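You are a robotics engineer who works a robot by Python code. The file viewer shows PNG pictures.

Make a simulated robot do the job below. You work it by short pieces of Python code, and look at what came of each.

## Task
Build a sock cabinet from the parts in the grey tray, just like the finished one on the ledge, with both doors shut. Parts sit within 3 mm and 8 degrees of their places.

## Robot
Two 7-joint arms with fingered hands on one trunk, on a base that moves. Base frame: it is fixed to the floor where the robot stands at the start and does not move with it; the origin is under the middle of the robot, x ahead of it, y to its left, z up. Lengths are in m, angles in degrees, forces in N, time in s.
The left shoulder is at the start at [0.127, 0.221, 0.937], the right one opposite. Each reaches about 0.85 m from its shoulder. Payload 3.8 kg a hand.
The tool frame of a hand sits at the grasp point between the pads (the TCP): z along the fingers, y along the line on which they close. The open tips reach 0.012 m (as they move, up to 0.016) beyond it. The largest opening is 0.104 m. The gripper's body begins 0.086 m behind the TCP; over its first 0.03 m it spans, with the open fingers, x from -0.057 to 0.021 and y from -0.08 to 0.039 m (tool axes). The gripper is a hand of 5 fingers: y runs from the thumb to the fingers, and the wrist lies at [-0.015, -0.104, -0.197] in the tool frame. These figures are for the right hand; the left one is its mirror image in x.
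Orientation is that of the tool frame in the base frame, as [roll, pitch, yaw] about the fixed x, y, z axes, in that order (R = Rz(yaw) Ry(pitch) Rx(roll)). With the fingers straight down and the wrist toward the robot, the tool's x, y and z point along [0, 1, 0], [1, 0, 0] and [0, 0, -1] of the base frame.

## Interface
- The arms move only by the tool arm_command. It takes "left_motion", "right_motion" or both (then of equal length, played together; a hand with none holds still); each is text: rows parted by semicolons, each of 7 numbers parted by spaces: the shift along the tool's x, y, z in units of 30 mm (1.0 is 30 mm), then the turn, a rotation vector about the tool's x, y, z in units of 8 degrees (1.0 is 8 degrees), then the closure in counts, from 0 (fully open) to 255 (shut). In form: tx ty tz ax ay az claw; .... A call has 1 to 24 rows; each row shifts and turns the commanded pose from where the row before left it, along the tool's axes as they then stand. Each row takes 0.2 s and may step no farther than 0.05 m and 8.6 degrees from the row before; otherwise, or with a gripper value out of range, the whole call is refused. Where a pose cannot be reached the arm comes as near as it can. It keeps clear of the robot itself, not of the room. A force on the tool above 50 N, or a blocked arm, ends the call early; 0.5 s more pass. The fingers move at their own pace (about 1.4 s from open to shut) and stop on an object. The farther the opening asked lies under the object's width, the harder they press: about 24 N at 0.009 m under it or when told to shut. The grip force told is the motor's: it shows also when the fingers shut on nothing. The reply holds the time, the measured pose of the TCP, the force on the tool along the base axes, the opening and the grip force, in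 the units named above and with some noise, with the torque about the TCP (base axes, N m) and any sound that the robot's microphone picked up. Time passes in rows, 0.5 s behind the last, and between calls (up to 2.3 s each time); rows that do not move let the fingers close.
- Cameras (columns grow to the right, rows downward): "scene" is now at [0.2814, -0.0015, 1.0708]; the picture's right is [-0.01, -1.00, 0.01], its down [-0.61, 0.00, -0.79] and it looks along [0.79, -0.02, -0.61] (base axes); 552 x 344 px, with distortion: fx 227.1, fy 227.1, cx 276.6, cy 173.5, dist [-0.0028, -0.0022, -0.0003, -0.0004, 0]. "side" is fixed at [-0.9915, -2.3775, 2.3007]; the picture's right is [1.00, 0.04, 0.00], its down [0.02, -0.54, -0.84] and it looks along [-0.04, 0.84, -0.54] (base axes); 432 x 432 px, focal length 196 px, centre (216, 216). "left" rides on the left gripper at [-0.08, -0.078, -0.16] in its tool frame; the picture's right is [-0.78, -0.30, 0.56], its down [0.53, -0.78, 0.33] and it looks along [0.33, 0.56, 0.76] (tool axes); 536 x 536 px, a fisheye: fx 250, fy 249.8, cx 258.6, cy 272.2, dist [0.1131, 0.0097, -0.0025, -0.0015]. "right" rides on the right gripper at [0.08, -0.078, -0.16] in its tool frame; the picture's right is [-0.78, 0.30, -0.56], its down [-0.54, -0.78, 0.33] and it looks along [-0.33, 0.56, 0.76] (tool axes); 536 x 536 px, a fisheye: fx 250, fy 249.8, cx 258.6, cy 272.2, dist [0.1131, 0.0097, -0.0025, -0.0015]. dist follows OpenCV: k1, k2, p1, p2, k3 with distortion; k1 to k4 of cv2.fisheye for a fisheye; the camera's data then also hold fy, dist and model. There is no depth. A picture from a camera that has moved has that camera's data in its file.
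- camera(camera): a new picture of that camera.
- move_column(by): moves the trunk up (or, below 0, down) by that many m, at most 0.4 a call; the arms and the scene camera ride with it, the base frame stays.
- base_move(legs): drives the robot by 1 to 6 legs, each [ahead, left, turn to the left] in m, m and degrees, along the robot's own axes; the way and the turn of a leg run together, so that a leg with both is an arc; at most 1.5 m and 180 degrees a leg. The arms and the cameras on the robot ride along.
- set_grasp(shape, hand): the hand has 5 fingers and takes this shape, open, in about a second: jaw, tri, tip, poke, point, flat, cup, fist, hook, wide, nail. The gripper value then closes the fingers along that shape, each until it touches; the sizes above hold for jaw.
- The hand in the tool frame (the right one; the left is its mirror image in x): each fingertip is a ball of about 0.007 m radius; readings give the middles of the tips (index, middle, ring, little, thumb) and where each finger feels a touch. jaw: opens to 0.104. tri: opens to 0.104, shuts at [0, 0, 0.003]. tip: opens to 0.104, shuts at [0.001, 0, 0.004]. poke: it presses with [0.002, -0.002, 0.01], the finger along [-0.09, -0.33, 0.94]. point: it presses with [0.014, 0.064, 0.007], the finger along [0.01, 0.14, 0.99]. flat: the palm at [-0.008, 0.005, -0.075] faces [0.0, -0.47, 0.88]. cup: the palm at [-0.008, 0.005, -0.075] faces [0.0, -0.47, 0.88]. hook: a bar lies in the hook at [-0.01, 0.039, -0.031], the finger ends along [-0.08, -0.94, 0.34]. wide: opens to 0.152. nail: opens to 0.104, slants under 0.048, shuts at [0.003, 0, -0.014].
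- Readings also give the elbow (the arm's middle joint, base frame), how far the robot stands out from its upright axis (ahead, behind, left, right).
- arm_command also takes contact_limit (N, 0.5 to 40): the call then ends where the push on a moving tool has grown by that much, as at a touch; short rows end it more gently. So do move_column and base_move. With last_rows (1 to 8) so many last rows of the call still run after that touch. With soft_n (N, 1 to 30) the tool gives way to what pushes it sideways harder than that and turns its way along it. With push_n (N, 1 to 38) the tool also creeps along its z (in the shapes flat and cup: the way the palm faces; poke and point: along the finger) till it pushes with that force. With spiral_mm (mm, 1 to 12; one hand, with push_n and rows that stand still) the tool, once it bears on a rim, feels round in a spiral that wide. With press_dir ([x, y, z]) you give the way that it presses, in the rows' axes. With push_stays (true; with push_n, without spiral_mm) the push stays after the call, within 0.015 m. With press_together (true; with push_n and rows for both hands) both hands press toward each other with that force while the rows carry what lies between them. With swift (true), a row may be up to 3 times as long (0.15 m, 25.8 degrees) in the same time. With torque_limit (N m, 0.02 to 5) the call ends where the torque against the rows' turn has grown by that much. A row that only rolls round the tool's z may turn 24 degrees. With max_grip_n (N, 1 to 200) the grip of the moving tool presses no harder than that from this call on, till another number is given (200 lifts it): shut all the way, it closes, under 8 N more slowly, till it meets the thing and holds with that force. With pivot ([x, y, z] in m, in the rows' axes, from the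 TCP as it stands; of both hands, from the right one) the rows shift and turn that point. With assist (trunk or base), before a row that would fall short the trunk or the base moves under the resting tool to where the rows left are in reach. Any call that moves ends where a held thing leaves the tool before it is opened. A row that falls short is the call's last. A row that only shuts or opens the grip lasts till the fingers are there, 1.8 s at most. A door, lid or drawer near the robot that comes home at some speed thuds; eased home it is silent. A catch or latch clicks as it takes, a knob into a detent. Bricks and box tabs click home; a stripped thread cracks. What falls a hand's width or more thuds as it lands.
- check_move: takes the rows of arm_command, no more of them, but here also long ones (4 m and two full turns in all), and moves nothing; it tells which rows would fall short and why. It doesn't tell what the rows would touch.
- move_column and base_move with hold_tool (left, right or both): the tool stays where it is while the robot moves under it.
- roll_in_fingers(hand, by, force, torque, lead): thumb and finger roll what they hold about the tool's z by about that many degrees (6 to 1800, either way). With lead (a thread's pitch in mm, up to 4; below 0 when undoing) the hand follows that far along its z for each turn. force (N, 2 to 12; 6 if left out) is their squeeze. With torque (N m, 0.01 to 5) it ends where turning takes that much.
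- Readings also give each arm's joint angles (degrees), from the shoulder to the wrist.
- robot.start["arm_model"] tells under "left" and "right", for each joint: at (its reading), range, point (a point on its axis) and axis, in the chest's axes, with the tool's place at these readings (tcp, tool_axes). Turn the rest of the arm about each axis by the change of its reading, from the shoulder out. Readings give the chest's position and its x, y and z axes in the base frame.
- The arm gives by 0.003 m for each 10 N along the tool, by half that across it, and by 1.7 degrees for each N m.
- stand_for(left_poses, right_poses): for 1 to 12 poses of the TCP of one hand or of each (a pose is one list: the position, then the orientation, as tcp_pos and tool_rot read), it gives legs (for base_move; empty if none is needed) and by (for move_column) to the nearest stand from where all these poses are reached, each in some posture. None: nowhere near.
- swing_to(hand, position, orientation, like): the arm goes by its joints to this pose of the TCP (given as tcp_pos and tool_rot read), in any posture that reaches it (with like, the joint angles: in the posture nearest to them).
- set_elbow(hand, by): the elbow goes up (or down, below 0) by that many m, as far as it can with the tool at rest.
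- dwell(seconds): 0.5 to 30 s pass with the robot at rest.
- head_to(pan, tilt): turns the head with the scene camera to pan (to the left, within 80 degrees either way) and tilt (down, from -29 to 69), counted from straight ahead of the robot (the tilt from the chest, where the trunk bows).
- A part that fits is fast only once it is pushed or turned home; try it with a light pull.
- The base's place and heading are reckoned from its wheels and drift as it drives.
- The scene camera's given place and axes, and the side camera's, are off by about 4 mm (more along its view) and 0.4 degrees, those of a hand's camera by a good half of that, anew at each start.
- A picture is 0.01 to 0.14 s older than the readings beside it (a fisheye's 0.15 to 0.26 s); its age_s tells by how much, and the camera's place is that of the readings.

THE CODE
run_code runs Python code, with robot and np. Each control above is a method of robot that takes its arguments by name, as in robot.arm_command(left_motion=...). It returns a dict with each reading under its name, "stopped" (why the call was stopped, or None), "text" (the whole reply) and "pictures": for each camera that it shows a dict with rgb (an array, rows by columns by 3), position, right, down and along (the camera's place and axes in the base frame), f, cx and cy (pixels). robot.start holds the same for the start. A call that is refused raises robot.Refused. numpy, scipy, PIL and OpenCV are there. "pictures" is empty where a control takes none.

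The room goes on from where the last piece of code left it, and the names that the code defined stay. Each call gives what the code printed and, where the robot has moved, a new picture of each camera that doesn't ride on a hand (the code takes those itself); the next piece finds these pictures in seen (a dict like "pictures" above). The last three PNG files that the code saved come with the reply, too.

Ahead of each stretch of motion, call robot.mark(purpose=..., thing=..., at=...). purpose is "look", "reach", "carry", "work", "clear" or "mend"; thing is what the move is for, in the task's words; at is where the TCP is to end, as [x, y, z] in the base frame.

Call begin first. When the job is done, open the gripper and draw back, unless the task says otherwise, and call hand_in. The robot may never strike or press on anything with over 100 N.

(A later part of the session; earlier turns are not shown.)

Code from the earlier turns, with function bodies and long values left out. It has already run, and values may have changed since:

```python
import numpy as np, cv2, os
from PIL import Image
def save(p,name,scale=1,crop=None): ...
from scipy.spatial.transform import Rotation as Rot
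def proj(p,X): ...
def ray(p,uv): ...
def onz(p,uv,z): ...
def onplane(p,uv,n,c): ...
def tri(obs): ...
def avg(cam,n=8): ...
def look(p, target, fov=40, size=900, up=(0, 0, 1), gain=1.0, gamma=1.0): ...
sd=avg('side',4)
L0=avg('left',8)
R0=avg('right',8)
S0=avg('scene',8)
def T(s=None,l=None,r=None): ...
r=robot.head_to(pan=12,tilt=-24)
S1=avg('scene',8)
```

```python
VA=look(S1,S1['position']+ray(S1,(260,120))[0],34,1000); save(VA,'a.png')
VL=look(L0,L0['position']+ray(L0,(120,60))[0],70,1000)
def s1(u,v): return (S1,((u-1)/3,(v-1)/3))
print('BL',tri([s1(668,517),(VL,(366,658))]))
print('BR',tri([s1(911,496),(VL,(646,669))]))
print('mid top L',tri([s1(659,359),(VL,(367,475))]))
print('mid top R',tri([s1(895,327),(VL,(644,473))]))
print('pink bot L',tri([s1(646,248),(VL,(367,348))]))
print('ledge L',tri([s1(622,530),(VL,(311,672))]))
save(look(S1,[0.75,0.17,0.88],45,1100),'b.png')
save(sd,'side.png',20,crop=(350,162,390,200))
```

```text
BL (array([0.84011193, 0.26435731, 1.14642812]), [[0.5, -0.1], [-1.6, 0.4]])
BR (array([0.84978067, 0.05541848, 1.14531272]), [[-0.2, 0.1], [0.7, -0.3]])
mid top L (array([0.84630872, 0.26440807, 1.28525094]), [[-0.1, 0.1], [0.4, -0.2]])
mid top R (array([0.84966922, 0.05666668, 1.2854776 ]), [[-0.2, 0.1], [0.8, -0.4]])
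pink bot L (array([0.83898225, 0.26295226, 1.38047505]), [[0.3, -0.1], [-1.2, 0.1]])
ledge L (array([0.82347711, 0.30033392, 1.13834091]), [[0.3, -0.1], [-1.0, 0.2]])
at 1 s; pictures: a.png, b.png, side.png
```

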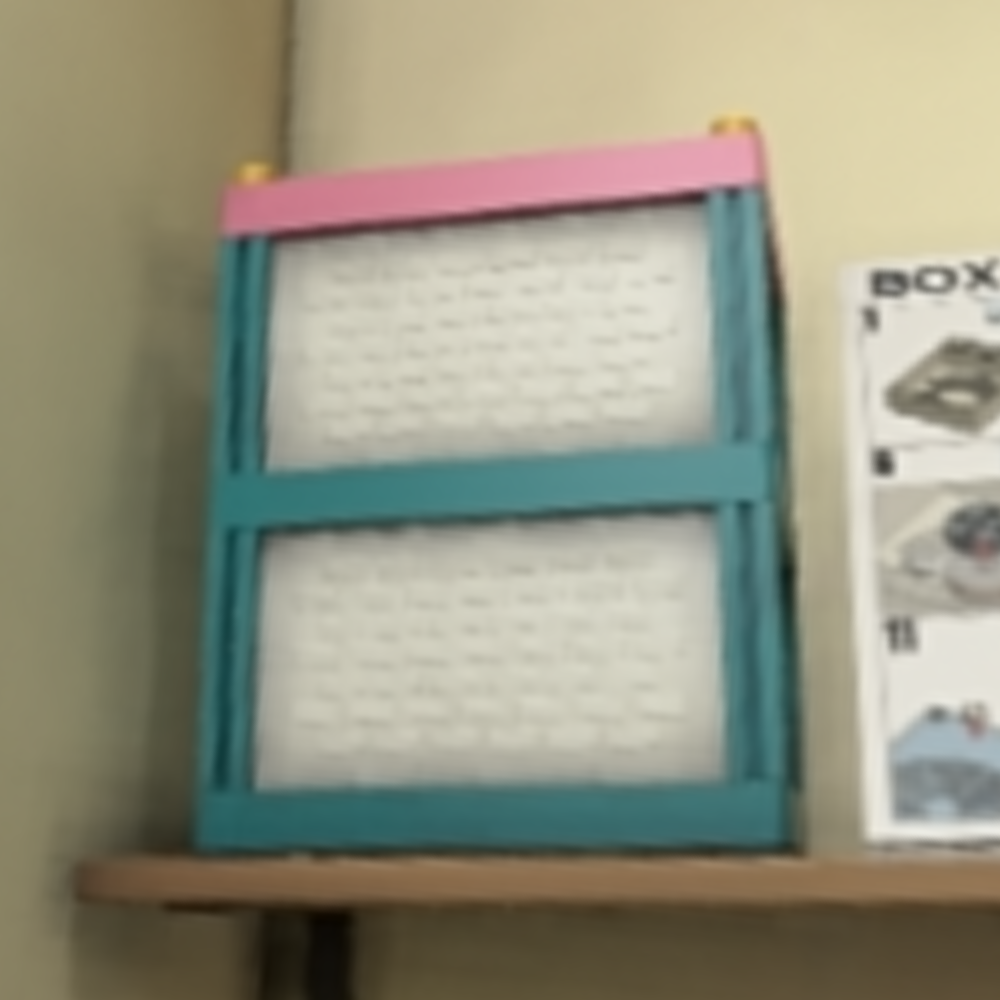

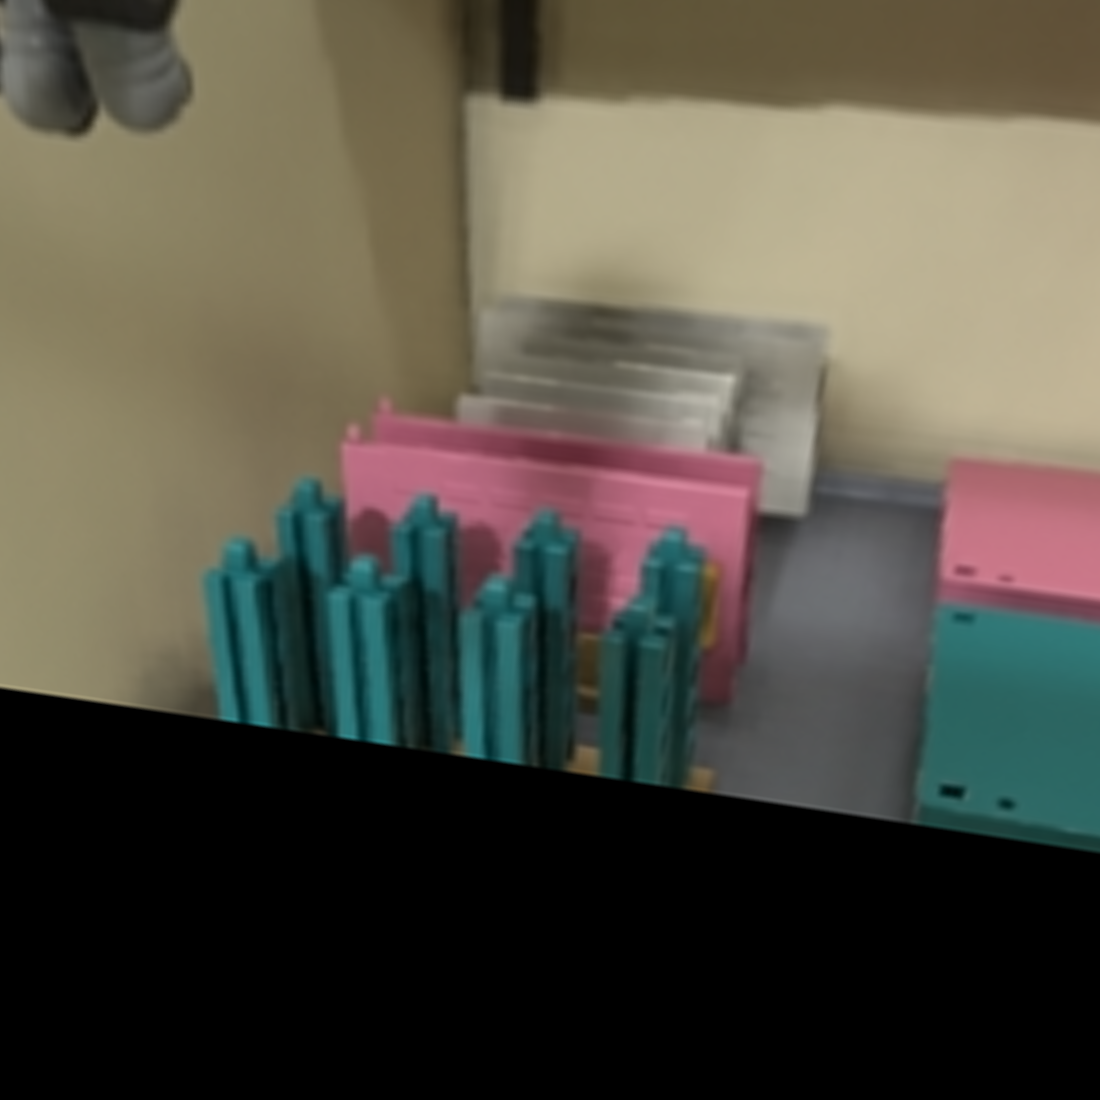

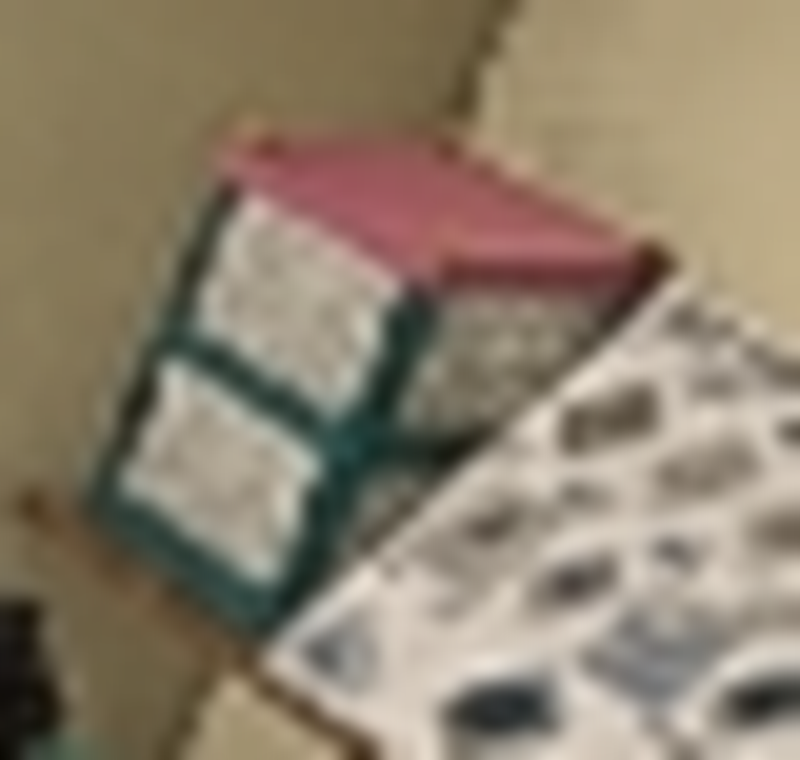

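```python
import time,os
print(os.cpu_count())
def l2(u,v): return ((u-.5)/2,(v-.5)/2)
def s3(u,v): return ((u-1)/3,(v-1)/3)
print('wall floor',onz(L0,[l2(697,690),l2(750,808),l2(570,935)],0).round(3))
print('table FL top',onz(S0,[s3(303,575),s3(1656,545),s3(1322,296),s3(1060,296)],0.80).round(3))
print('table R cam',onz(R0,[l2(616,779),l2(383,665),l2(491,428)],0.80).round(3))
print('table L cam',onz(L0,[l2(865,68),l2(513,598)],0.80).round(3))
print('tray',onz(S0,[s3(337,522),s3(1213,512),s3(1038,291)],0.815).round(3))
print('base',onz(S0,[s3(1263,392),s3(1532,388),s3(1410,318),s3(1184,320)],0.825).round(3))
print('mid',onz(S0,[s3(803,428),s3(1122,425),s3(1060,336),s3(801,338)],0.843).round(3))
# ledge front edge: plane through each camera and the edge
def edgeplane(p,a,b):
    d=ray(p,[a,b]); n=np.cross(d[0],d[1]); n/=np.linalg.norm(n); return n,n@p['position']
n1,c1=edgeplane(S1,s3(630,541),s3(1560,463))
n2,c2=edgeplane(R0,l2(300,2),l2(945,618))
n3,c3=edgeplane(L0,l2(268,332),l2(630,3))
for y in (0.2,-0.1,-0.45):
    print(y,np.linalg.solve(np.array([n1,n2,[0,1,0]]),[c1,c2,y]).round(3),np.linalg.solve(np.array([n1,n3,[0,1,0]]),[c1,c3,y]).round(3))
def ortho(p,z,x0,x1,y0,y1,res=0.0005,gain=1.0,gamma=1.0):
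    xs=np.arange(x1,x0,-res); ys=np.arange(y1,y0,-res)
    Y,X=np.meshgrid(ys,xs); P=np.stack([X,Y,np.full_like(X,z)],-1).reshape(-1,3)
    uv=proj(p,P).reshape(X.shape+(2,)).astype(np.float32)
    im=cv2.remap(np.asarray(p['rgb'],np.float32),uv[...,0],uv[...,1],cv2.INTER_CUBIC)
    return (255*np.clip(im*gain/255,0,1)**gamma).astype(np.uint8)
save(ortho(R0,0.843,0.58,1.05,-0.3,0.1,0.0005,1.3),'a.png')
save(look(L0,[0.75,0.15,0.86],38,1000,gain=1.3),'b.png')
save(look(S0,[0.70,0.12,0.85],45,(1200,900),gain=1.3),'c.png')
```

```text
2
wall floor [[0.572 0.307 0.   ]
 [0.269 0.314 0.   ]
 [0.122 0.876 0.   ]]
table FL top [[ 0.582  0.301  0.8  ]
 [ 0.603 -0.533  0.8  ]
 [ 1.053 -0.583  0.8  ]
 [ 1.051 -0.277  0.8  ]]
table R cam [[ 0.609 -0.591  0.8  ]
 [ 0.607 -0.277  0.8  ]
 [ 0.943 -0.268  0.8  ]]
table L cam [[ 1.047 -0.578  0.8  ]
 [ 0.607  0.299  0.8  ]]
tray [[ 0.613  0.292  0.815]
 [ 0.62  -0.249  0.815]
 [ 1.024 -0.242  0.815]]
base [[ 0.764 -0.352  0.825]
 [ 0.771 -0.578  0.825]
 [ 0.921 -0.581  0.825]
 [ 0.914 -0.354  0.825]]
mid [[ 0.677  0.01   0.843]
 [ 0.681 -0.205  0.843]
 [ 0.831 -0.206  0.843]
 [ 0.827  0.014  0.843]]
0.2 [0.825 0.2   1.128] [0.826 0.2   1.128]
-0.1 [ 0.835 -0.1    1.128] [ 0.835 -0.1    1.128]
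-0.45 [ 0.847 -0.45   1.127] [ 0.845 -0.45   1.127]
at 1 s; pictures: a.png, b.png, c.png
```

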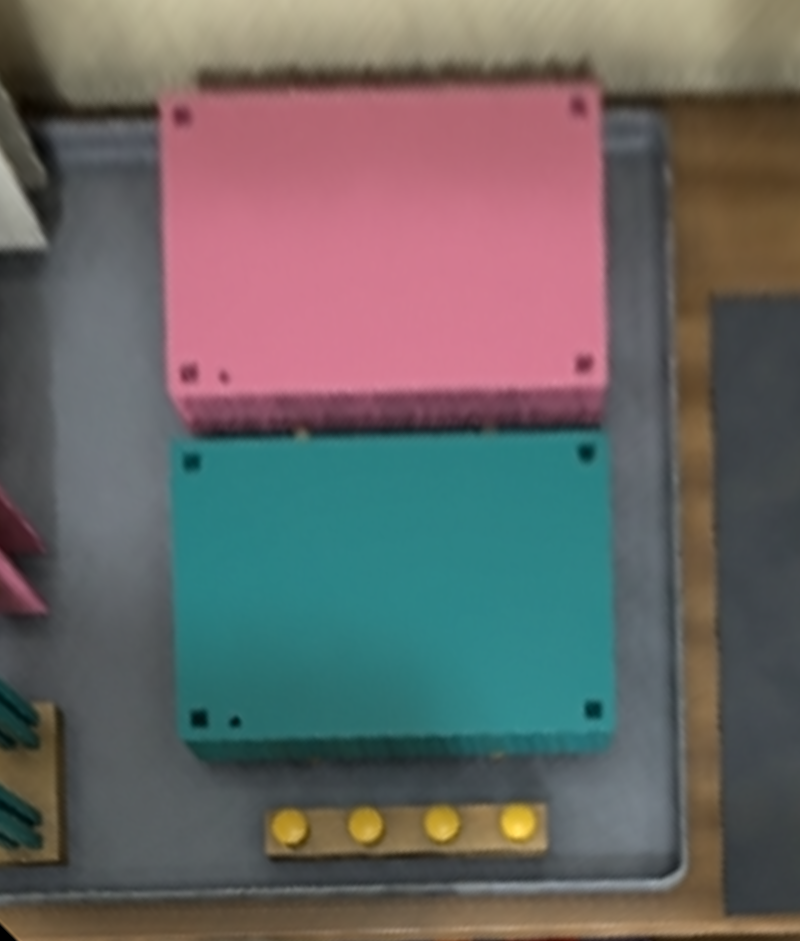

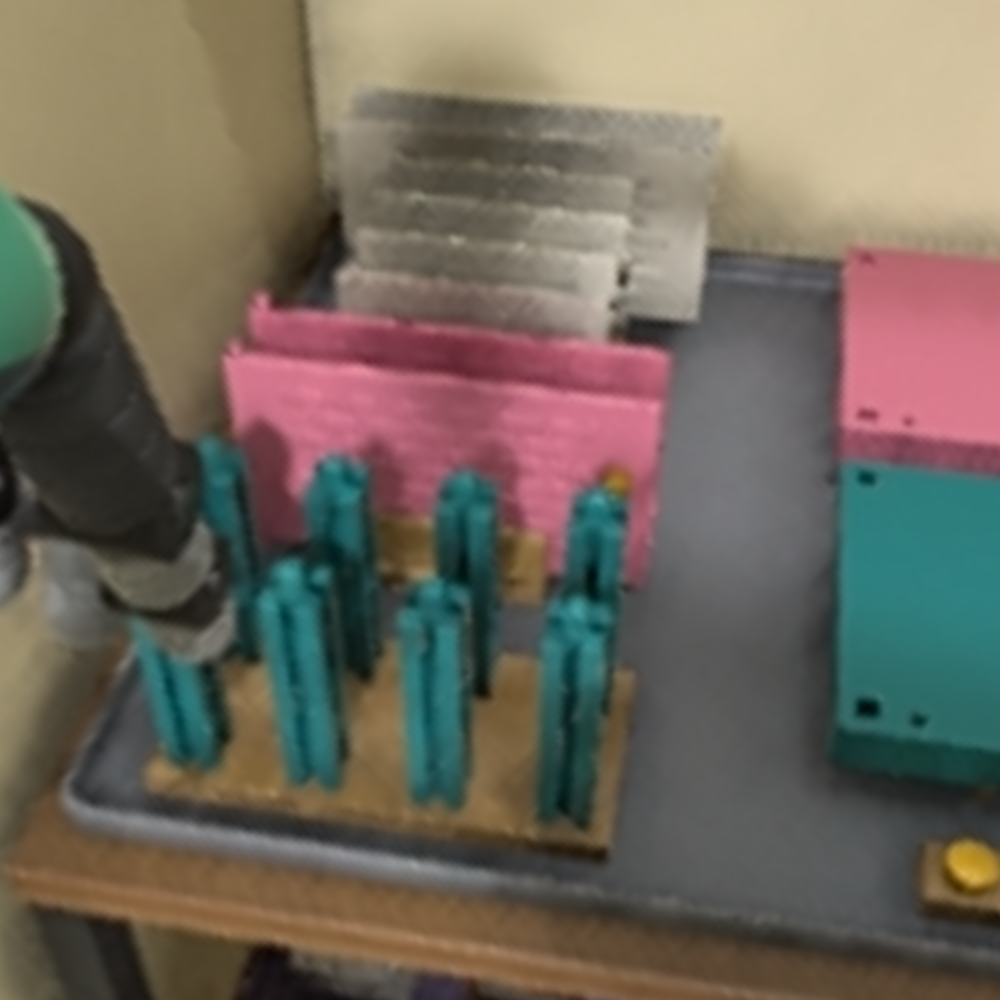

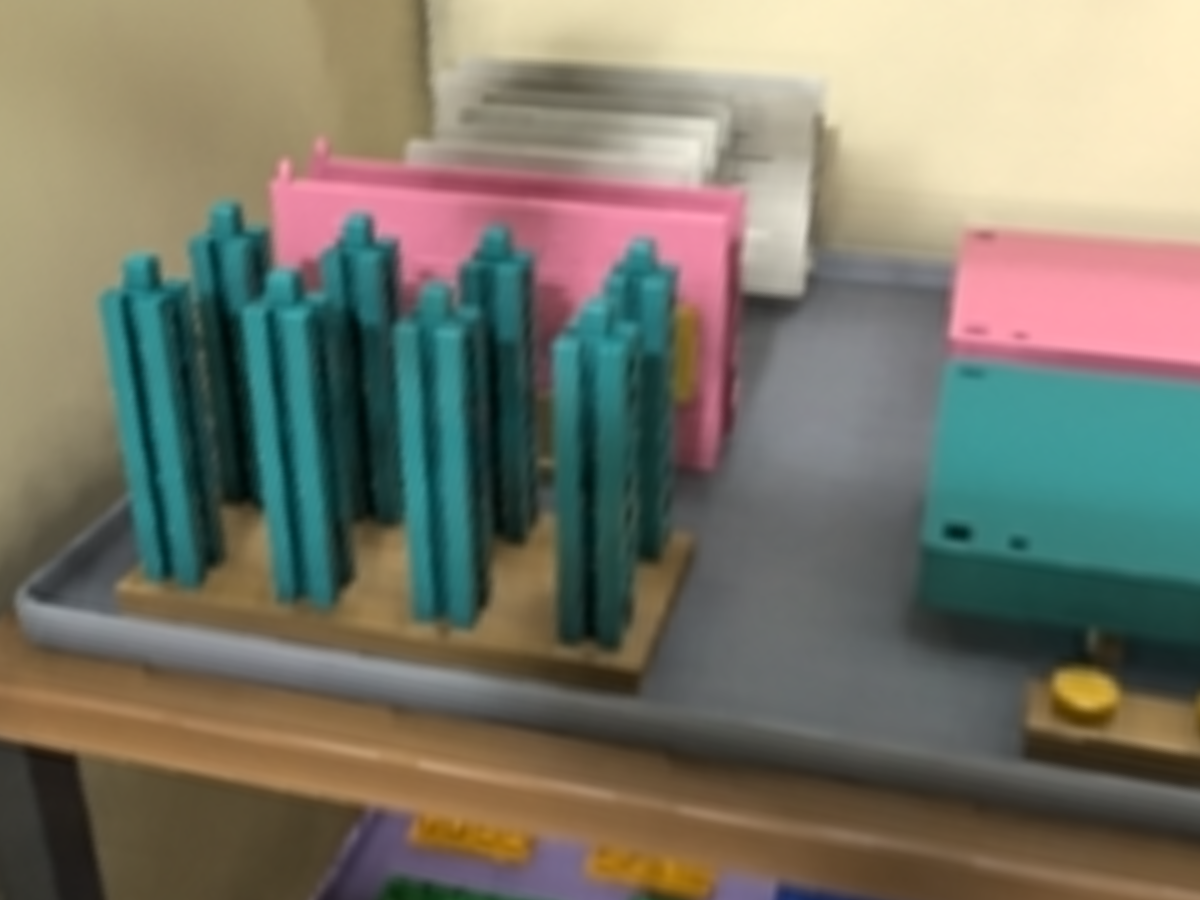

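```python
a=ortho(sd,0.0,-0.7,0.8,-1.1,0.5,0.003); b=ortho(R0,0.0,-0.7,0.8,-1.1,0.5,0.003); c=ortho(L0,0.0,-0.7,0.8,-1.1,0.5,0.003)
def grid(im):
    im=im.copy()
    for x in np.arange(-0.6,0.8,0.2):
        v=int((0.8-x)/0.003); cv2.line(im,(0,v),(im.shape[1],v),(255,0,0),1); cv2.putText(im,'%.1f'%x,(0,v-2),0,0.4,(255,255,0))
    for y in np.arange(-1.0,0.5,0.2):
        u=int((0.5-y)/0.003); cv2.line(im,(u,0),(u,im.shape[0]),(255,0,0),1); cv2.putText(im,'%.1f'%y,(u,12),0,0.4,(255,255,0))
    return im
save(np.hstack([grid(a),grid(b),grid(c)]),'a.png')
AM=robot.start['arm_model']
def rpy2R(r): return Rot.from_euler('xyz',r,degrees=True).as_matrix()
def R2rpy(R): return Rot.from_matrix(R).as_euler('xyz',degrees=True)
def fk(h,q,full=False):
    m=AM[h]; R=np.eye(3); t=np.zeros(3); pts=[]; axs=[]
    for i in range(7):
        a=np.array(m['axis'][i]); a=a/np.linalg.norm(a); p=np.array(m['point'][i])
        pts.append(R@p+t); axs.append(R@a)
        Ri=Rot.from_rotvec(a*np.radians(q[i]-m['at'][i])).as_matrix()
        t=R@(p-Ri@p)+t; R=R@Ri
    P=R@np.array(m['tcp'])+t; Rt=R@np.array(m['tool_axes']).T
    return (P,Rt,np.array(pts),np.array(axs)) if full else (P,Rt)
st=robot.start
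CP=np.array(st['chest position']); CR=np.array(st['chest axes']).T
for h in ('left','right'):
    P,Rt,pts,axs=fk(h,st[h+'_joint angles'],True)
    print(h,(CR@P+CP).round(4),R2rpy(CR@Rt).round(1)); print((pts@CR.T+CP).round(3))
    print('flange axis in tool',(Rt.T@axs[6]).round(3),'flange pt',(Rt.T@(pts[6]-P)).round(3),'wrist',(Rt.T@(pts[5]-P)).round(3))
```

```text
left [0.4043 0.1464 1.1036] [180.   0.  90.]
[[0.126 0.153 0.936]
 [0.126 0.222 0.936]
 [0.123 0.283 0.999]
 [0.13  0.408 1.163]
 [0.187 0.338 1.225]
 [0.3   0.161 1.301]
 [0.333 0.161 1.257]]
flange axis in tool [-0.    -0.602 -0.799] flange pt [ 0.015 -0.071 -0.153] wrist [ 0.015 -0.104 -0.197]
right [ 0.5562 -0.2421  1.0972] [-179.9   -0.    90. ]
[[ 0.126 -0.151  0.936]
 [ 0.126 -0.22   0.936]
 [ 0.183 -0.283  0.958]
 [ 0.326 -0.413  1.033]
 [ 0.379 -0.377  1.121]
 [ 0.452 -0.257  1.295]
 [ 0.485 -0.257  1.251]]
flange axis in tool [-0.     0.602  0.799] flange pt [-0.015 -0.071 -0.153] wrist [-0.015 -0.104 -0.197]
at 1 s; pictures: a.png
```

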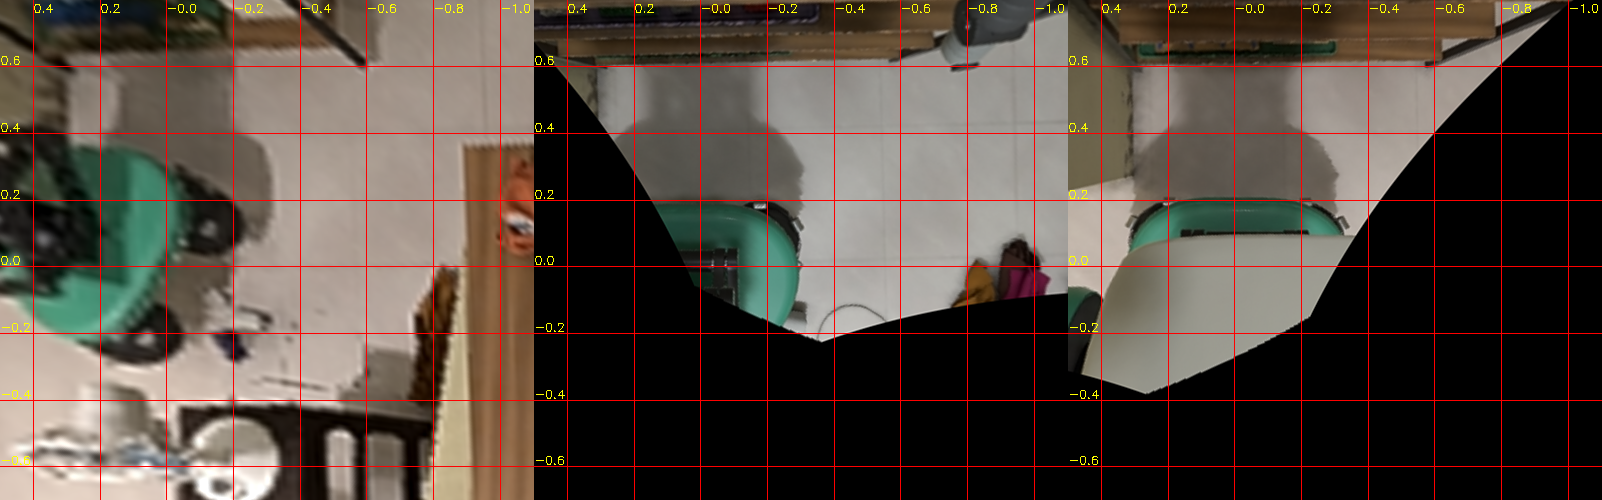

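```python
a=Image.fromarray(sd['rgb'].astype(np.uint8)).crop((256,240,316,290)).resize((720,600),Image.BICUBIC)
b=Image.fromarray(look(R0,[-0.1,-0.3,0],30,600,up=(1,0,0))['rgb'])
im=Image.new('RGB',(1320,600)); im.paste(a,(0,0)); im.paste(b,(720,0)); im.save('a.png')
VR=look(R0,R0['position']+ray(R0,(70,140))[0],60,1100)
VLb=look(L0,[0.75,0.15,0.86],38,1000); VS=look(S0,[0.70,0.12,0.85],45,(1200,900)); VS1=look(S1,[0.75,0.17,0.88],45,1100)
print('panel right top corners',onz(VR,[(569,505),(608,478),(603,428),(637,406),(668,384),(697,361),(770,360),(799,338)],0.9145).round(3))
print('left',onz(VR,[(360,391),(398,368),(464,360),(498,340),(531,321),(560,300),(554,270),(582,253)],0.9145).round(3))
print('post FR tip',tri([(VR,(382,606)),(VLb,(583,603)),(VS,(597,304))]))
print('post BR tip',tri([(VR,(462,548)),(VLb,(600,494)),(VS,(642,243)),(VS1,(674,531))]))
print('post FL tip',tri([(VS,(141,259)),(VS1,(239,541))]))
print('tips',onz(VS,[(141,259),(286,273),(436,287),(597,304),(226,205),(358,217),(497,230),(642,243)],0.92).round(3))
print('door1 BR',tri([(VR,(565,629)),(VLb,(641,586)),(VS,(710,472))]))
```

```text
panel right top corners [[0.765 0.093 0.914]
 [0.797 0.092 0.914]
 [0.829 0.124 0.914]
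 [0.86  0.123 0.914]
 [0.891 0.124 0.914]
 [0.924 0.126 0.914]
 [0.957 0.093 0.914]
 [0.992 0.093 0.914]]
left [[0.755 0.259 0.914]
 [0.787 0.261 0.914]
 [0.822 0.237 0.914]
 [0.854 0.237 0.914]
 [0.886 0.238 0.914]
 [0.92  0.242 0.914]
 [0.949 0.275 0.914]
 [0.982 0.277 0.914]]
post FR tip (array([0.64279316, 0.10240894, 0.92458208]), [[-2.6, 0.5], [-3.1, -4.4], [6.4, 3.5]])
post BR tip (array([0.69551227, 0.10450089, 0.92426242]), [[-3.4, -0.4], [-1.9, -5.8], [2.1, 5.1], [3.9, 0.8]])
post FL tip (array([0.6366888 , 0.24424055, 0.92673532]), [[-1.8, 0.5], [1.5, -0.5]])
tips [[0.654 0.255 0.92 ]
 [0.655 0.206 0.92 ]
 [0.656 0.158 0.92 ]
 [0.656 0.108 0.92 ]
 [0.711 0.258 0.92 ]
 [0.712 0.208 0.92 ]
 [0.712 0.159 0.92 ]
 [0.712 0.11  0.92 ]]
door1 BR (array([0.76081274, 0.09219233, 0.81402951]), [[-2.1, 2.7], [-3.5, -6.4], [5.0, 2.2]])
at 1 s; pictures: a.png
```

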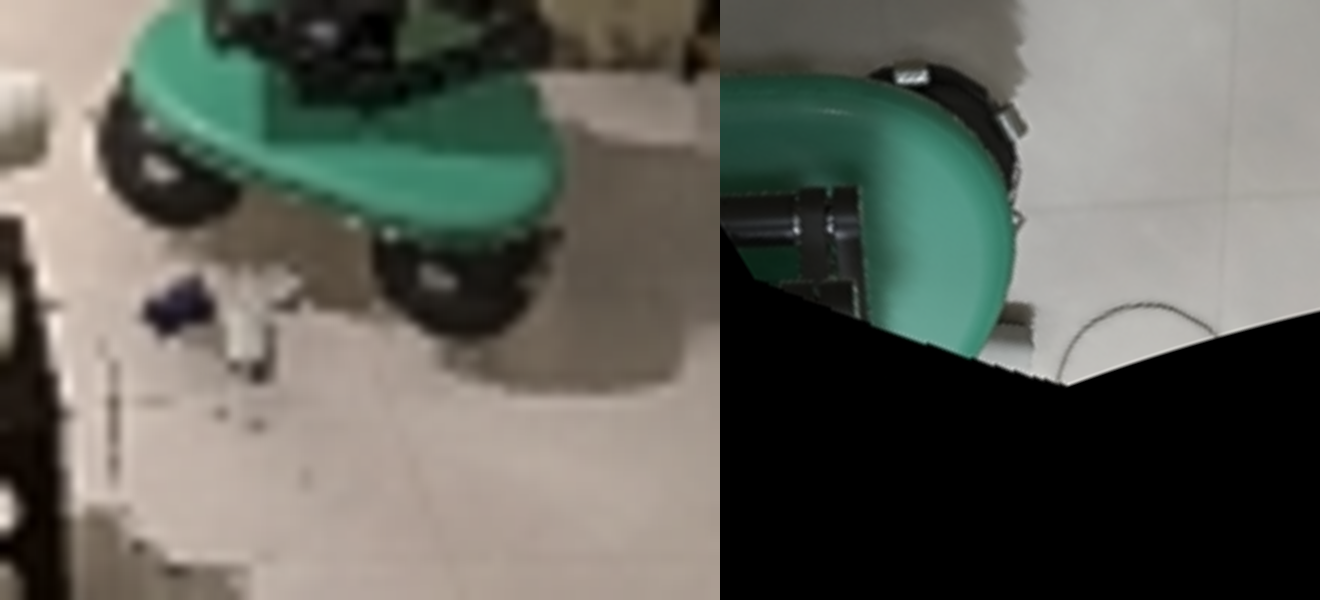

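```python
def z12(u,v): return (256+(u+.5)/12-.5,240+(v+.5)/12-.5)
print('dryer',onz(sd,[z12(300,290),z12(270,378),z12(150,315),z12(240,270)],0.03).round(3))
print('wheel hubs',onz(sd,[z12(436,281),z12(157,172)],0.085).round(3))
print('wheel bottoms',onz(sd,[z12(475,338),z12(190,226)],0.0).round(3))
Vf=look(R0,[-0.1,-0.3,0],30,600,up=(1,0,0))
print('handle end',onz(Vf,[(312,305),(312,370)],0.02).round(3),'cable',onz(Vf,[(425,303)],0).round(3))
print('handle tri',tri([(Vf,(305,335)),(sd,z12(258,372))]))
from scipy.optimize import least_squares
def Rz(a): return Rot.from_euler('z',a,degrees=True).as_matrix()
def Ry(a): return Rot.from_euler('y',a,degrees=True).as_matrix()
def Rx(a): return Rot.from_euler('x',a,degrees=True).as_matrix()
DOWN=np.array([[0,1,0],[1,0,0],[0,0,-1.]]).T
def tool(yaw=0,tilt=0,pitch=0):
    # tilt>0: fingers point toward +x of the upright tool (base +y at yaw 0), wrist to the right; pitch>0: fingers point to +y
    return Rz(yaw)@DOWN@Ry(tilt)@Rx(-pitch)
print(tool(0,30).round(2))
def rodr(a,t):
    K=np.array([[0,-a[2],a[1]],[a[2],0,-a[0]],[-a[1],a[0],0]]); return np.eye(3)+np.sin(t)*K+(1-np.cos(t))*K@K
_M={h:(np.array([np.array(a)/np.linalg.norm(a) for a in AM[h]['axis']]),np.array(AM[h]['point']),np.array(AM[h]['at']),np.array(AM[h]['tcp']),Rot.from_matrix(np.array(AM[h]['tool_axes']).T).as_matrix(),np.array(AM[h]['range'])) for h in AM}
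def fk(h,q,full=False):
    A,Pt,at,tc,TA,_=_M[h]; R=np.eye(3); t=np.zeros(3); pts=[]; axs=[]
    for i in range(7):
        pts.append(R@Pt[i]+t); axs.append(R@A[i])
        Ri=rodr(A[i],np.radians(q[i]-at[i])); t=R@(Pt[i]-Ri@Pt[i])+t; R=R@Ri
    return (R@tc+t,R@TA,np.array(pts),np.array(axs)) if full else (R@tc+t,R@TA)
def ik(h,P,R,q0,cp,cr,iters=60,center=0.0):
    Pc=cr.T@(P-cp); Rc=cr.T@R; q=np.array(q0,float); lim=_M[h][5]; mid=lim.mean(1); half=(lim[:,1]-lim[:,0])/2
    for it in range(iters):
        p,r,pts,axs=fk(h,q,True)
        e=np.r_[Pc-p,0.2*Rot.from_matrix(Rc@r.T).as_rotvec()]
        if np.linalg.norm(e)<2e-5 and (center==0 or it>20): break
        J=np.vstack([np.cross(axs,p-pts).T,0.2*axs.T])
        Jp=J.T@np.linalg.inv(J@J.T+1e-4*np.eye(6)); dq=Jp@e
        if center: 
            g=-((q-mid)/half)**5*center; dq+= (np.eye(7)-np.linalg.pinv(J)@J)@g
        n=np.abs(dq).max()
        if n>0.3: dq*=0.3/n
        q=np.clip(q+np.degrees(dq),lim[:,0],lim[:,1])
    p,r,pts,axs=fk(h,q,True)
    err=np.linalg.norm(np.r_[Pc-p,0.2*Rot.from_matrix(Rc@r.T).as_rotvec()])
    return q,err,float(np.min(np.minimum(q-lim[:,0],lim[:,1]-q))),pts@cr.T+cp
for h in ('left','right'):
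    q=np.array(st[h+'_joint angles']); 
    for j4 in (2,20,40,144):
        q[3]=j4; pts=fk(h,q,True)[2]; print(h,j4,np.linalg.norm(pts[5]-pts[1]).round(3),end='; ')
    print()
print(fk('left',np.zeros(7),True)[2].round(3), fk('left',np.zeros(7))[1].round(2))
```

```text
dryer [[-0.083 -0.184  0.03 ]
 [-0.154 -0.333  0.03 ]
 [-0.284 -0.235  0.03 ]
 [-0.153 -0.152  0.03 ]]
wheel hubs [[ 0.071 -0.214  0.085]
 [-0.246 -0.032  0.085]]
wheel bottoms [[ 0.134 -0.229  0.   ]
 [-0.192 -0.044  0.   ]]
handle end [[-0.098 -0.313  0.02 ]
 [-0.189 -0.313  0.02 ]] cable [[-0.112 -0.459  0.   ]]
handle tri (array([-0.15305116, -0.3030824 ,  0.00121102]), [[-2.5, 3.5], [0.3, 0.3]])
[[ 0.    1.    0.  ]
 [ 0.87  0.    0.5 ]
 [ 0.5   0.   -0.87]]
left 2 0.621; left 20 0.621; left 40 0.603; left 144 0.25; 
right 2 0.621; right 20 0.621; right 40 0.603; right 144 0.25; 
[[ 0.04   0.152  0.   ]
 [ 0.04   0.221  0.   ]
 [ 0.04   0.221 -0.088]
 [ 0.069  0.221 -0.292]
 [ 0.04   0.221 -0.397]
 [ 0.04   0.221 -0.62 ]
 [ 0.04   0.221 -0.675]] [[ 0.   0.8 -0.6]
 [ 1.  -0.   0. ]
 [ 0.  -0.6 -0.8]]
at 1 s; pictures: none, as the robot has not moved
```

```python
def brief(r,hands=('left','right')):
    out=['t=%.1f stopped=%s'%(r['time_s'],r['stopped'])]
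    for h in hands:
        out.append('%s pos %s rot %s F %s T %s w %s gf %s q %s elbow %s'%(h[0].upper(),r[h+'_tcp_pos'],r[h+'_tool_rot'],r[h+'_ft_force'],r[h+'_ft_torque'],r[h+'_grip_width'],r[h+'_grip_force'],r[h+'_joint angles'],r[h+'_elbow']))
    known=('time_s','left_','right_','trunk','robot x','stands','chest','head pan')
    extra=[l for l in r['text'].split('\n') if not l.startswith(known) or 'touch' in l or 'mean' in l]
    print('\n'.join(out+extra))
robot.mark(purpose='reach',thing='bottom board on the mat',at=[0.5562,-0.2439,1.098])
r=robot.move_column(by=0.26,hold_tool='right'); brief(r)
r=robot.head_to(pan=0,tilt=42); print(r['text']); last=r
```

```text
t=5.7 stopped=None
L pos [0.4053, 0.1459, 1.3626] rot [179.7, -0.1, 90.0] F [0.5, 0.1, -0.4] T [0.03, -0.01, -0.01] w 0.104 gf 0.1 q [-0.6, 143.7, 45.0, 104.5, 125.1, -72.7, 47.1] elbow [0.0664, 0.3761, 1.4824]
R pos [0.5565, -0.2443, 1.0976] rot [-179.9, 0.1, 90.1] F [-0.5, -0.3, 0.5] T [0.01, 0.01, -0.04] w 0.1036 gf 0.0 q [87.0, 59.3, -72.9, 103.4, -115.8, 75.0, -135.8] elbow [0.1995, -0.4567, 1.2275]
time_s: 7.5
left_tcp_pos: [0.4049, 0.1462, 1.3631]
left_tool_rot: [180.0, 0.0, 90.0]
left_ft_force: [0.5, -0.7, -0.1]
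left_ft_torque: [-0.01, 0.0, -0.02]
left_grip_width: 0.104
left_grip_force: 0.0
left_shape: jaw
left_fingertips: [[-0.0063, 0.0583, 0.0024], [0.0109, 0.0592, 0.0039], [0.028, 0.0602, 0.0004], [0.0429, 0.0571, -0.0182], [0.0004, -0.0592, 0.002]]
left_joint angles: [-0.7, 143.7, 45.1, 104.1, 125.4, -73.1, 46.8]
left_elbow: [0.0635, 0.3763, 1.482]
right_tcp_pos: [0.5559, -0.2443, 1.0978]
right_tool_rot: [-179.9, 0.1, 90.1]
right_ft_force: [-0.5, -0.2, -0.6]
right_ft_torque: [-0.01, 0.01, 0.0]
right_grip_width: 0.1036
right_grip_force: 0.0
right_shape: jaw
right_fingertips: [[0.0059, 0.0583, 0.0028], [-0.011, 0.0587, 0.0037], [-0.028, 0.0584, 0.0], [-0.0434, 0.0566, -0.019], [-0.0006, -0.0592, 0.0021]]
right_joint angles: [87.0, 59.4, -72.8, 103.6, -115.8, 75.1, -135.7]
right_elbow: [0.2008, -0.457, 1.2279]
trunk travel left (down, up): [-0.31, 0.146]
robot x, y, heading: [-0.0018, -0.003, 0.2]
stands out: [0.633, 0.316, 0.456, 0.531]
chest position: [-0.0133, -0.0007, 1.2385]
chest axes: [[0.9983, 0.0, -0.0582], [0.0, 1.0, 0.0], [0.0582, 0.0, 0.9983]]
head pan, tilt: [0.0, 41.9]
at 7 s; pictures: scene, side
```

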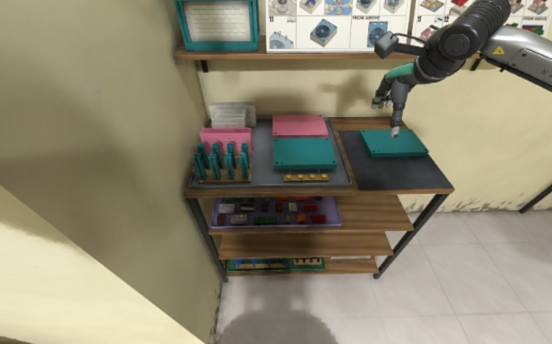

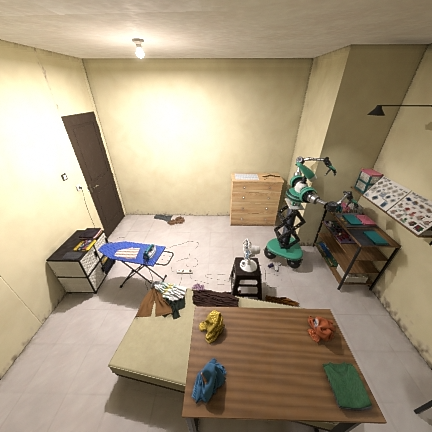

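```python
S2=avg('scene',6); L1=avg('left',8)
print(S2['position'],S2['along'])
def toolpose(r,h): return np.array(r[h+'_tcp_pos'],float),rpy2R(r[h+'_tool_rot'])
P,R=toolpose(last,'right')
V=look(S2,P+R@np.array([0.0,-0.06,-0.12]),50,900,gain=1.4)
def draw(V,pts,col=(255,0,0),line=False,rad=3):
    uv=proj(V,pts)
    if line:
        for a,b in zip(uv[:-1],uv[1:]): cv2.line(V['rgb'],tuple((a*16).astype(int)),tuple((b*16).astype(int)),col,1,cv2.LINE_AA,4)
    else:
        for a in uv: cv2.circle(V['rgb'],tuple((a*16).astype(int)),int(rad*16),col,1,cv2.LINE_AA,4)
def circ(c,n,r,k=33):
    n=np.array(n,float); n/=np.linalg.norm(n); a=np.cross(n,[0.3,0.5,0.81]); a/=np.linalg.norm(a); b=np.cross(n,a); t=np.linspace(0,2*np.pi,k)
    return np.array(c)+r*(np.outer(np.cos(t),a)+np.outer(np.sin(t),b))
tp=lambda X:np.atleast_2d(X)@R.T+P
draw(V,tp([[0,0,0],[0.08,-0.078,-0.16],[-0.015,-0.104,-0.197],[-0.015,-0.071,-0.153]]))
draw(V,tp(last['right_fingertips']),(0,255,0))
draw(V,tp(circ([-0.015,-0.071,-0.153],[0,.602,.799],0.04)),(255,255,0),True)
draw(V,tp(circ([-0.015,-0.104,-0.197],P+R@np.array([-0.015,-0.104,-0.197])@np.eye(3)*0+R.T@V['along']-P,0.05)),(0,255,255),True)
save(V,'a.png'); save(L1,'b.png',1.5)
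```

```text
[0.1096 0.     1.3724] [ 7.041e-01 -2.000e-04 -7.101e-01]
at 7 s; pictures: a.png, b.png
```

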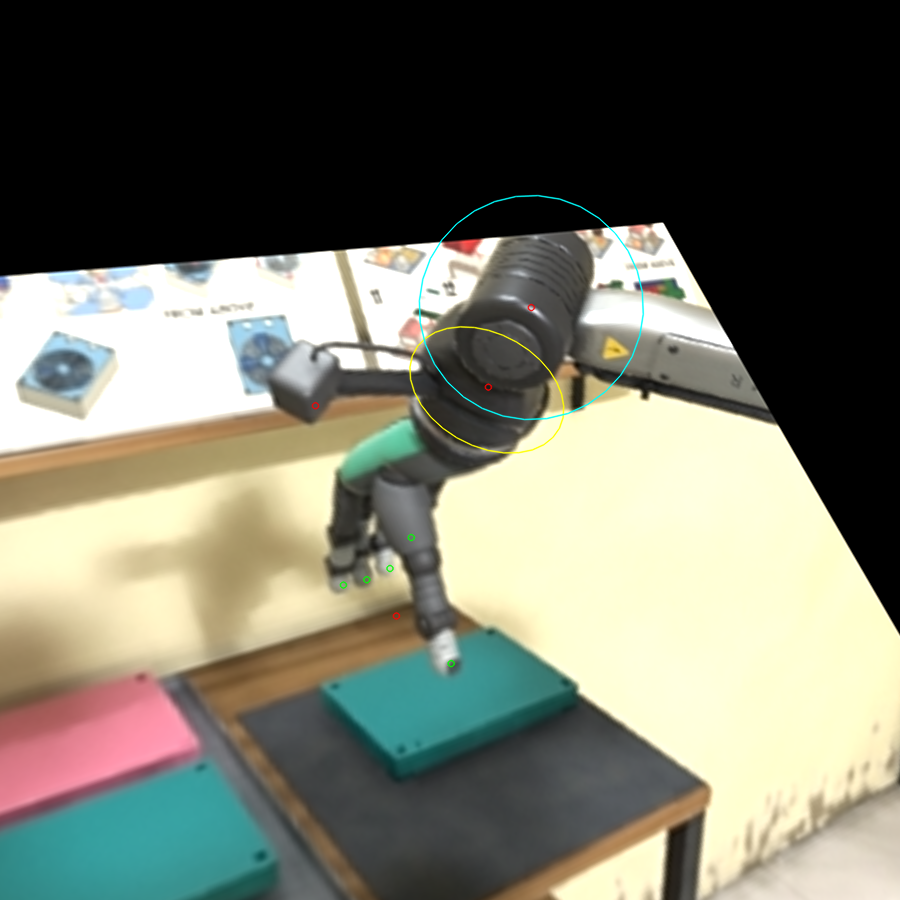

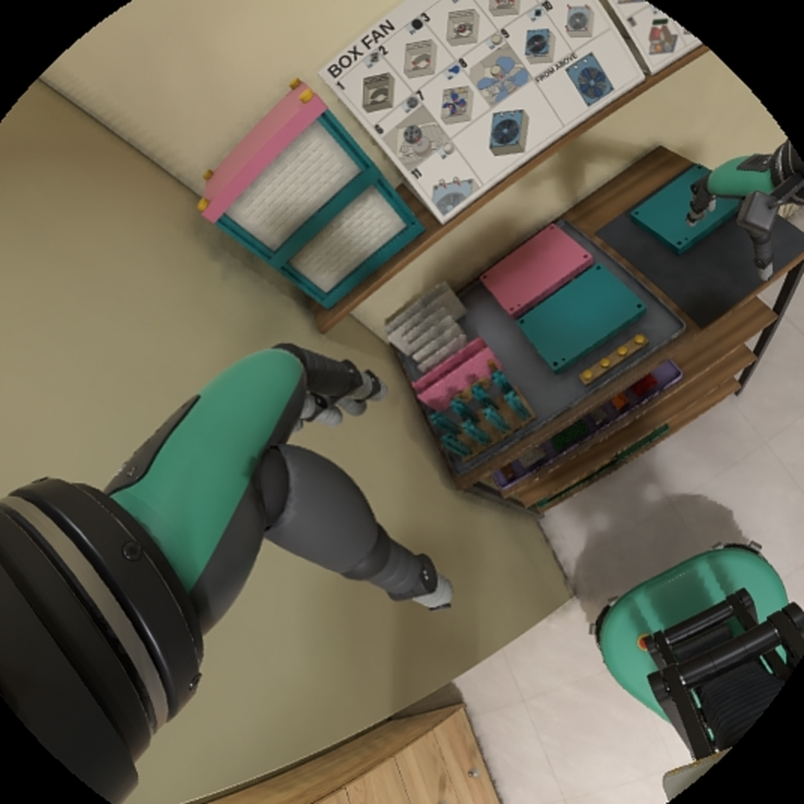

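```python
def chest(r): return np.array(r['chest position'],float),Rot.from_matrix(np.array(r['chest axes']).T).as_matrix()
cp0,cr0=chest(last)
rng=np.random.default_rng(0)
def postures(h,P,R,cp,cr,n=25):
    lim=_M[h][5]; out=[]
    for i in range(n):
        q,e,m,pts=ik(h,P,R,rng.uniform(lim[:,0],lim[:,1])*0.8,cp,cr,iters=50,center=0.3)
        if e<1e-3: out.append((m,q,pts))
    out.sort(key=lambda t:-t[0]); return out
CX,CY=0.716,-0.41
poses=[('base',(0.845,-0.465,0.82),tool(0,0)),('baseto',(CX,CY,0.82),tool(0,0)),
('postpick1',(0.645,0.10,0.9),tool(0,15)),('postpick8',(0.697,0.25,0.9),tool(0,15)),
('postFL',(CX-.064,CY+.099,0.91),tool(-90,15)),('postBR',(CX+.064,CY-.099,0.91),tool(-90,15)),
('postFL2',(CX-.064,CY+.099,1.04),tool(-90,15)),('postFR2',(CX-.064,CY-.099,1.04),tool(-90,15)),
('side1',(0.825,0.18,0.9),tool(0,25)),('side4',(0.92,0.18,0.9),tool(0,50)),
('sideL',(CX,CY+.099,0.91),tool(-90,25)),('sideL2',(CX,CY+.099,1.03),tool(-90,40)),('sideL2up',(CX,CY+.099,1.14),tool(-90,40)),('sideR2up',(CX,CY-.099,1.14),tool(-90,50)),
('back2',(0.985,0.18,0.9),tool(0,55)),('backpl',(CX+.064,CY,0.91),tool(0,55)),('backpl2',(CX+.064,CY,1.14),tool(0,55)),
('door',(0.76,0.18,0.9),tool(0,15)),('doorpl',(CX-.066,CY,0.91),tool(0,15)),('doorpl2',(CX-.066,CY,1.05),tool(0,15)),
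('top',(0.92,-0.095,0.835),tool(0,0)),('toppl',(CX,CY,1.08),tool(0,0)),('cap',(0.642,-0.04,0.82),tool(0,0)),('capFL',(CX-.064,CY+.099,1.08),tool(-90,0))]
cp=cp0+np.array([0.31,-0.35,0])
for n,P,R in poses:
    o=postures('left',np.array(P),R,cp,cr0,10)
    a=[t for t in o if t[1][5]<0]; b=[t for t in o if t[1][5]>=0]
    print(n, *['| m%.0f q%s el%s'%(t[0][0],t[0][1].round().astype(int).tolist(),t[0][2][3].round(2).tolist()) if t else '| none' for t in (a,b)])
```

```text
base | m18 q[49, -5, -67, 63, 7, -71, 64] el[0.55, -0.18, 1.04] | m19 q[79, -4, -111, 63, -136, 60, -90] el[0.61, -0.18, 1.15]
baseto | m31 q[56, 17, -91, 101, 15, -84, 89] el[0.56, -0.07, 1.06] | m12 q[5, -7, -41, 101, 152, 78, -141] el[0.37, -0.19, 0.95]
postpick1 | m13 q[-31, 31, 33, 131, 32, -69, -6] el[0.22, 0.03, 1.02] | m10 q[120, -5, 137, 131, 145, 58, 25] el[0.61, -0.14, 1.35]
postpick8 | m45 q[-7, 35, 39, 98, 42, -70, -32] el[0.32, 0.05, 1.01] | none
postFL | m14 q[69, 57, -91, 130, 62, -43, -18] el[0.5, 0.1, 1.16] | m14 q[11, 31, -31, 130, -130, 79, 135] el[0.4, 0.01, 0.99]
postBR | m31 q[60, 8, -71, 82, 59, -57, -30] el[0.59, -0.12, 1.08] | m21 q[61, 9, -73, 82, -120, 56, 151] el[0.59, -0.11, 1.09]
postFL2 | m8 q[-42, 133, 45, 136, 101, -24, -19] el[0.5, 0.07, 1.37] | m1 q[-28, 146, 31, 136, -47, 10, 137] el[0.49, 0.02, 1.44]
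postFR2 | m31 q[96, 16, -93, 113, 71, -53, 9] el[0.62, -0.08, 1.25] | m7 q[49, 2, -56, 113, -136, 90, 165] el[0.56, -0.14, 1.04]
side1 | m53 q[17, 65, -19, 91, 34, -54, 11] el[0.39, 0.13, 1.12] | m19 q[56, 78, -71, 91, -139, 45, -153] el[0.41, 0.15, 1.19]
side4 | m58 q[52, 51, -58, 69, 7, -57, 20] el[0.5, 0.08, 1.11] | m10 q[89, 52, -119, 69, -154, 51, -136] el[0.54, 0.08, 1.21]
sideL | m21 q[69, 54, -90, 123, 56, -39, -22] el[0.51, 0.09, 1.16] | none
sideL2 | m6 q[-44, 137, 39, 138, 25, -24, 36] el[0.52, 0.06, 1.37] | m6 q[20, 29, -28, 138, -140, 79, 131] el[0.44, 0.0, 0.99]
sideL2up | m7 q[-34, 128, 51, 137, 78, -28, -6] el[0.47, 0.08, 1.38] | m7 q[48, 34, -31, 137, -123, 86, 147] el[0.53, 0.02, 1.07]
sideR2up | m25 q[76, 11, -71, 119, 34, -77, -8] el[0.62, -0.1, 1.16] | m25 q[137, 9, -114, 119, -132, 40, -141] el[0.56, -0.11, 1.43]
back2 | m37 q[53, 26, -28, 39, -20, -46, 3] el[0.56, -0.02, 1.08] | m21 q[84, 32, -126, 39, -143, 42, -141] el[0.59, 0.01, 1.18]
backpl | m2 q[69, -21, -100, 51, 20, -111, 53] el[0.57, -0.26, 1.13] | none
backpl2 | m3 q[118, -20, -111, 67, 72, -112, 54] el[0.58, -0.26, 1.34] | none
door | m44 q[-22, 75, 12, 100, 51, -46, 13] el[0.33, 0.15, 1.16] | m8 q[77, -15, 98, 100, 147, 70, 77] el[0.61, -0.18, 1.15]
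doorpl | m11 q[6, -12, -54, 111, -44, -103, 31] el[0.37, -0.21, 0.96] | m20 q[102, -3, -118, 111, -120, 89, -65] el[0.63, -0.17, 1.27]
doorpl2 | none | none
top | m63 q[48, 41, -55, 77, 38, -52, 35] el[0.51, 0.04, 1.08] | m35 q[77, 46, -100, 77, -129, 39, -126] el[0.55, 0.06, 1.17]
toppl | m26 q[107, 18, -94, 115, 65, -89, 98] el[0.62, -0.07, 1.3] | m29 q[123, 15, -107, 115, -105, 76, -77] el[0.59, -0.08, 1.37]
cap | m14 q[-30, 17, 15, 130, 23, -63, 0] el[0.21, -0.04, 0.99] | m2 q[-21, -9, 24, 130, -162, 71, 155] el[0.24, -0.16, 0.96]
capFL | m19 q[63, 46, -50, 125, 94, -80, -19] el[0.54, 0.06, 1.14] | m13 q[88, 54, -77, 125, -75, 64, 159] el[0.53, 0.09, 1.23]
at 7 s; pictures: none, as the robot has not moved
```

```python
def cab(cx,cy,psi,x,y,z): return np.array([cx,cy,0])+Rz(psi)@np.array([x,y,z])
def plist(cx,cy,psi):
    c=lambda x,y,z:cab(cx,cy,psi,x,y,z)
    return [('base',(0.845,-0.465,0.82),tool(0,0)),('pick1',(0.645,0.10,0.95),tool(0,15)),
    ('FL2',c(-.064,.099,1.04),tool(-90+psi,10)),('BR',c(.064,-.099,.91),tool(-90+psi,10)),
    ('sideL2',c(0.01,.099,1.07),tool(-90+psi,35)),
    ('back2',(0.985,0.20,0.9),tool(0,52)),('backpl',c(.064,0.02,0.91),tool(psi,52)),('backpl2',c(.064,0.02,1.14),tool(psi,52)),('backpl2l',c(.064,0.02,1.03),tool(psi,52)),
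    ('doorpl',c(-.066,0,0.91),tool(psi,0)),('doorpl2',c(-.066,0,1.05),tool(psi,0)),('toppl',c(0,0,1.08),tool(psi,0)),('cap',(0.642,-0.04,0.82),tool(0,0)),('cap4',(0.642,-0.16,0.82),tool(0,0))]
seeds=[[49,-5,-67,63,7,-71,64],[69,57,-91,130,62,-43,-18],[107,18,-94,115,65,-89,98],[-7,35,39,98,42,-70,-32]]
def evalstand(sx,sy,ry,cx,cy,psi):
    cr=Rz(ry)@cr0; cp=np.array([sx,sy,1.236])-cr@np.array([0.0396,0.2211,0]); res=[]
    for n,P,R in plist(cx,cy,psi):
        best=-9
        for s in seeds:
            q,e,m,pts=ik('left',np.array(P),R,s,cp,cr,iters=35,center=0.4)
            if e<1.5e-3 and q[5]<0: best=max(best,m)
        res.append('%s %.0f'%(n,best))
    print((sx,sy,ry,cx,cy,psi),'base',(cp-Rz(ry)@np.array([-0.0115,0,0]))[:2].round(3),', '.join(res))
for a in [(0.336,-0.15,0,0.705,-0.40,-10),(0.336,-0.15,-20,0.705,-0.40,-10),(0.336,-0.18,-20,0.705,-0.40,-10),(0.336,-0.18,-20,0.705,-0.40,0),(0.336,-0.18,-30,0.705,-0.40,-10),(0.32,-0.16,-25,0.705,-0.40,-5),(0.35,-0.21,-25,0.705,-0.40,-10)]: evalstand(*a)
```

```text
(0.336, -0.15, 0, 0.705, -0.4, -10) base [ 0.308 -0.371] base 25, pick1 12, FL2 15, BR 37, sideL2 14, back2 26, backpl 9, backpl2 14, backpl2l 12, doorpl 14, doorpl2 8, toppl 21, cap 15, cap4 10
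(0.336, -0.15, -20, 0.705, -0.4, -10) base [ 0.234 -0.348] base 43, pick1 12, FL2 15, BR 56, sideL2 14, back2 26, backpl 15, backpl2 11, backpl2l 11, doorpl 14, doorpl2 8, toppl 21, cap 15, cap4 10
(0.336, -0.18, -20, 0.705, -0.4, -10) base [ 0.234 -0.378] base 48, pick1 17, FL2 15, BR 56, sideL2 13, back2 -9, backpl 17, backpl2 11, backpl2l 11, doorpl 10, doorpl2 4, toppl 17, cap 18, cap4 10
(0.336, -0.18, -20, 0.705, -0.4, 0) base [ 0.234 -0.378] base 48, pick1 17, FL2 7, BR 55, sideL2 6, back2 -9, backpl 13, backpl2 8, backpl2l 9, doorpl 13, doorpl2 7, toppl 18, cap 18, cap4 10
(0.336, -0.18, -30, 0.705, -0.4, -10) base [ 0.201 -0.357] base 49, pick1 17, FL2 15, BR 56, sideL2 13, back2 -9, backpl 19, backpl2 8, backpl2l 13, doorpl 10, doorpl2 4, toppl 17, cap 18, cap4 10
(0.32, -0.16, -25, 0.705, -0.4, -5) base [ 0.201 -0.349] base 48, pick1 16, FL2 15, BR 62, sideL2 13, back2 -9, backpl 16, backpl2 8, backpl2l 10, doorpl 16, doorpl2 11, toppl 23, cap 18, cap4 12
(0.35, -0.21, -25, 0.705, -0.4, -10) base [ 0.231 -0.399] base 48, pick1 20, FL2 12, BR 49, sideL2 11, back2 -9, backpl 19, backpl2 8, backpl2l 13, doorpl 4, doorpl2 -9, toppl 11, cap 19, cap4 9
at 7 s; pictures: none, as the robot has not moved
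```

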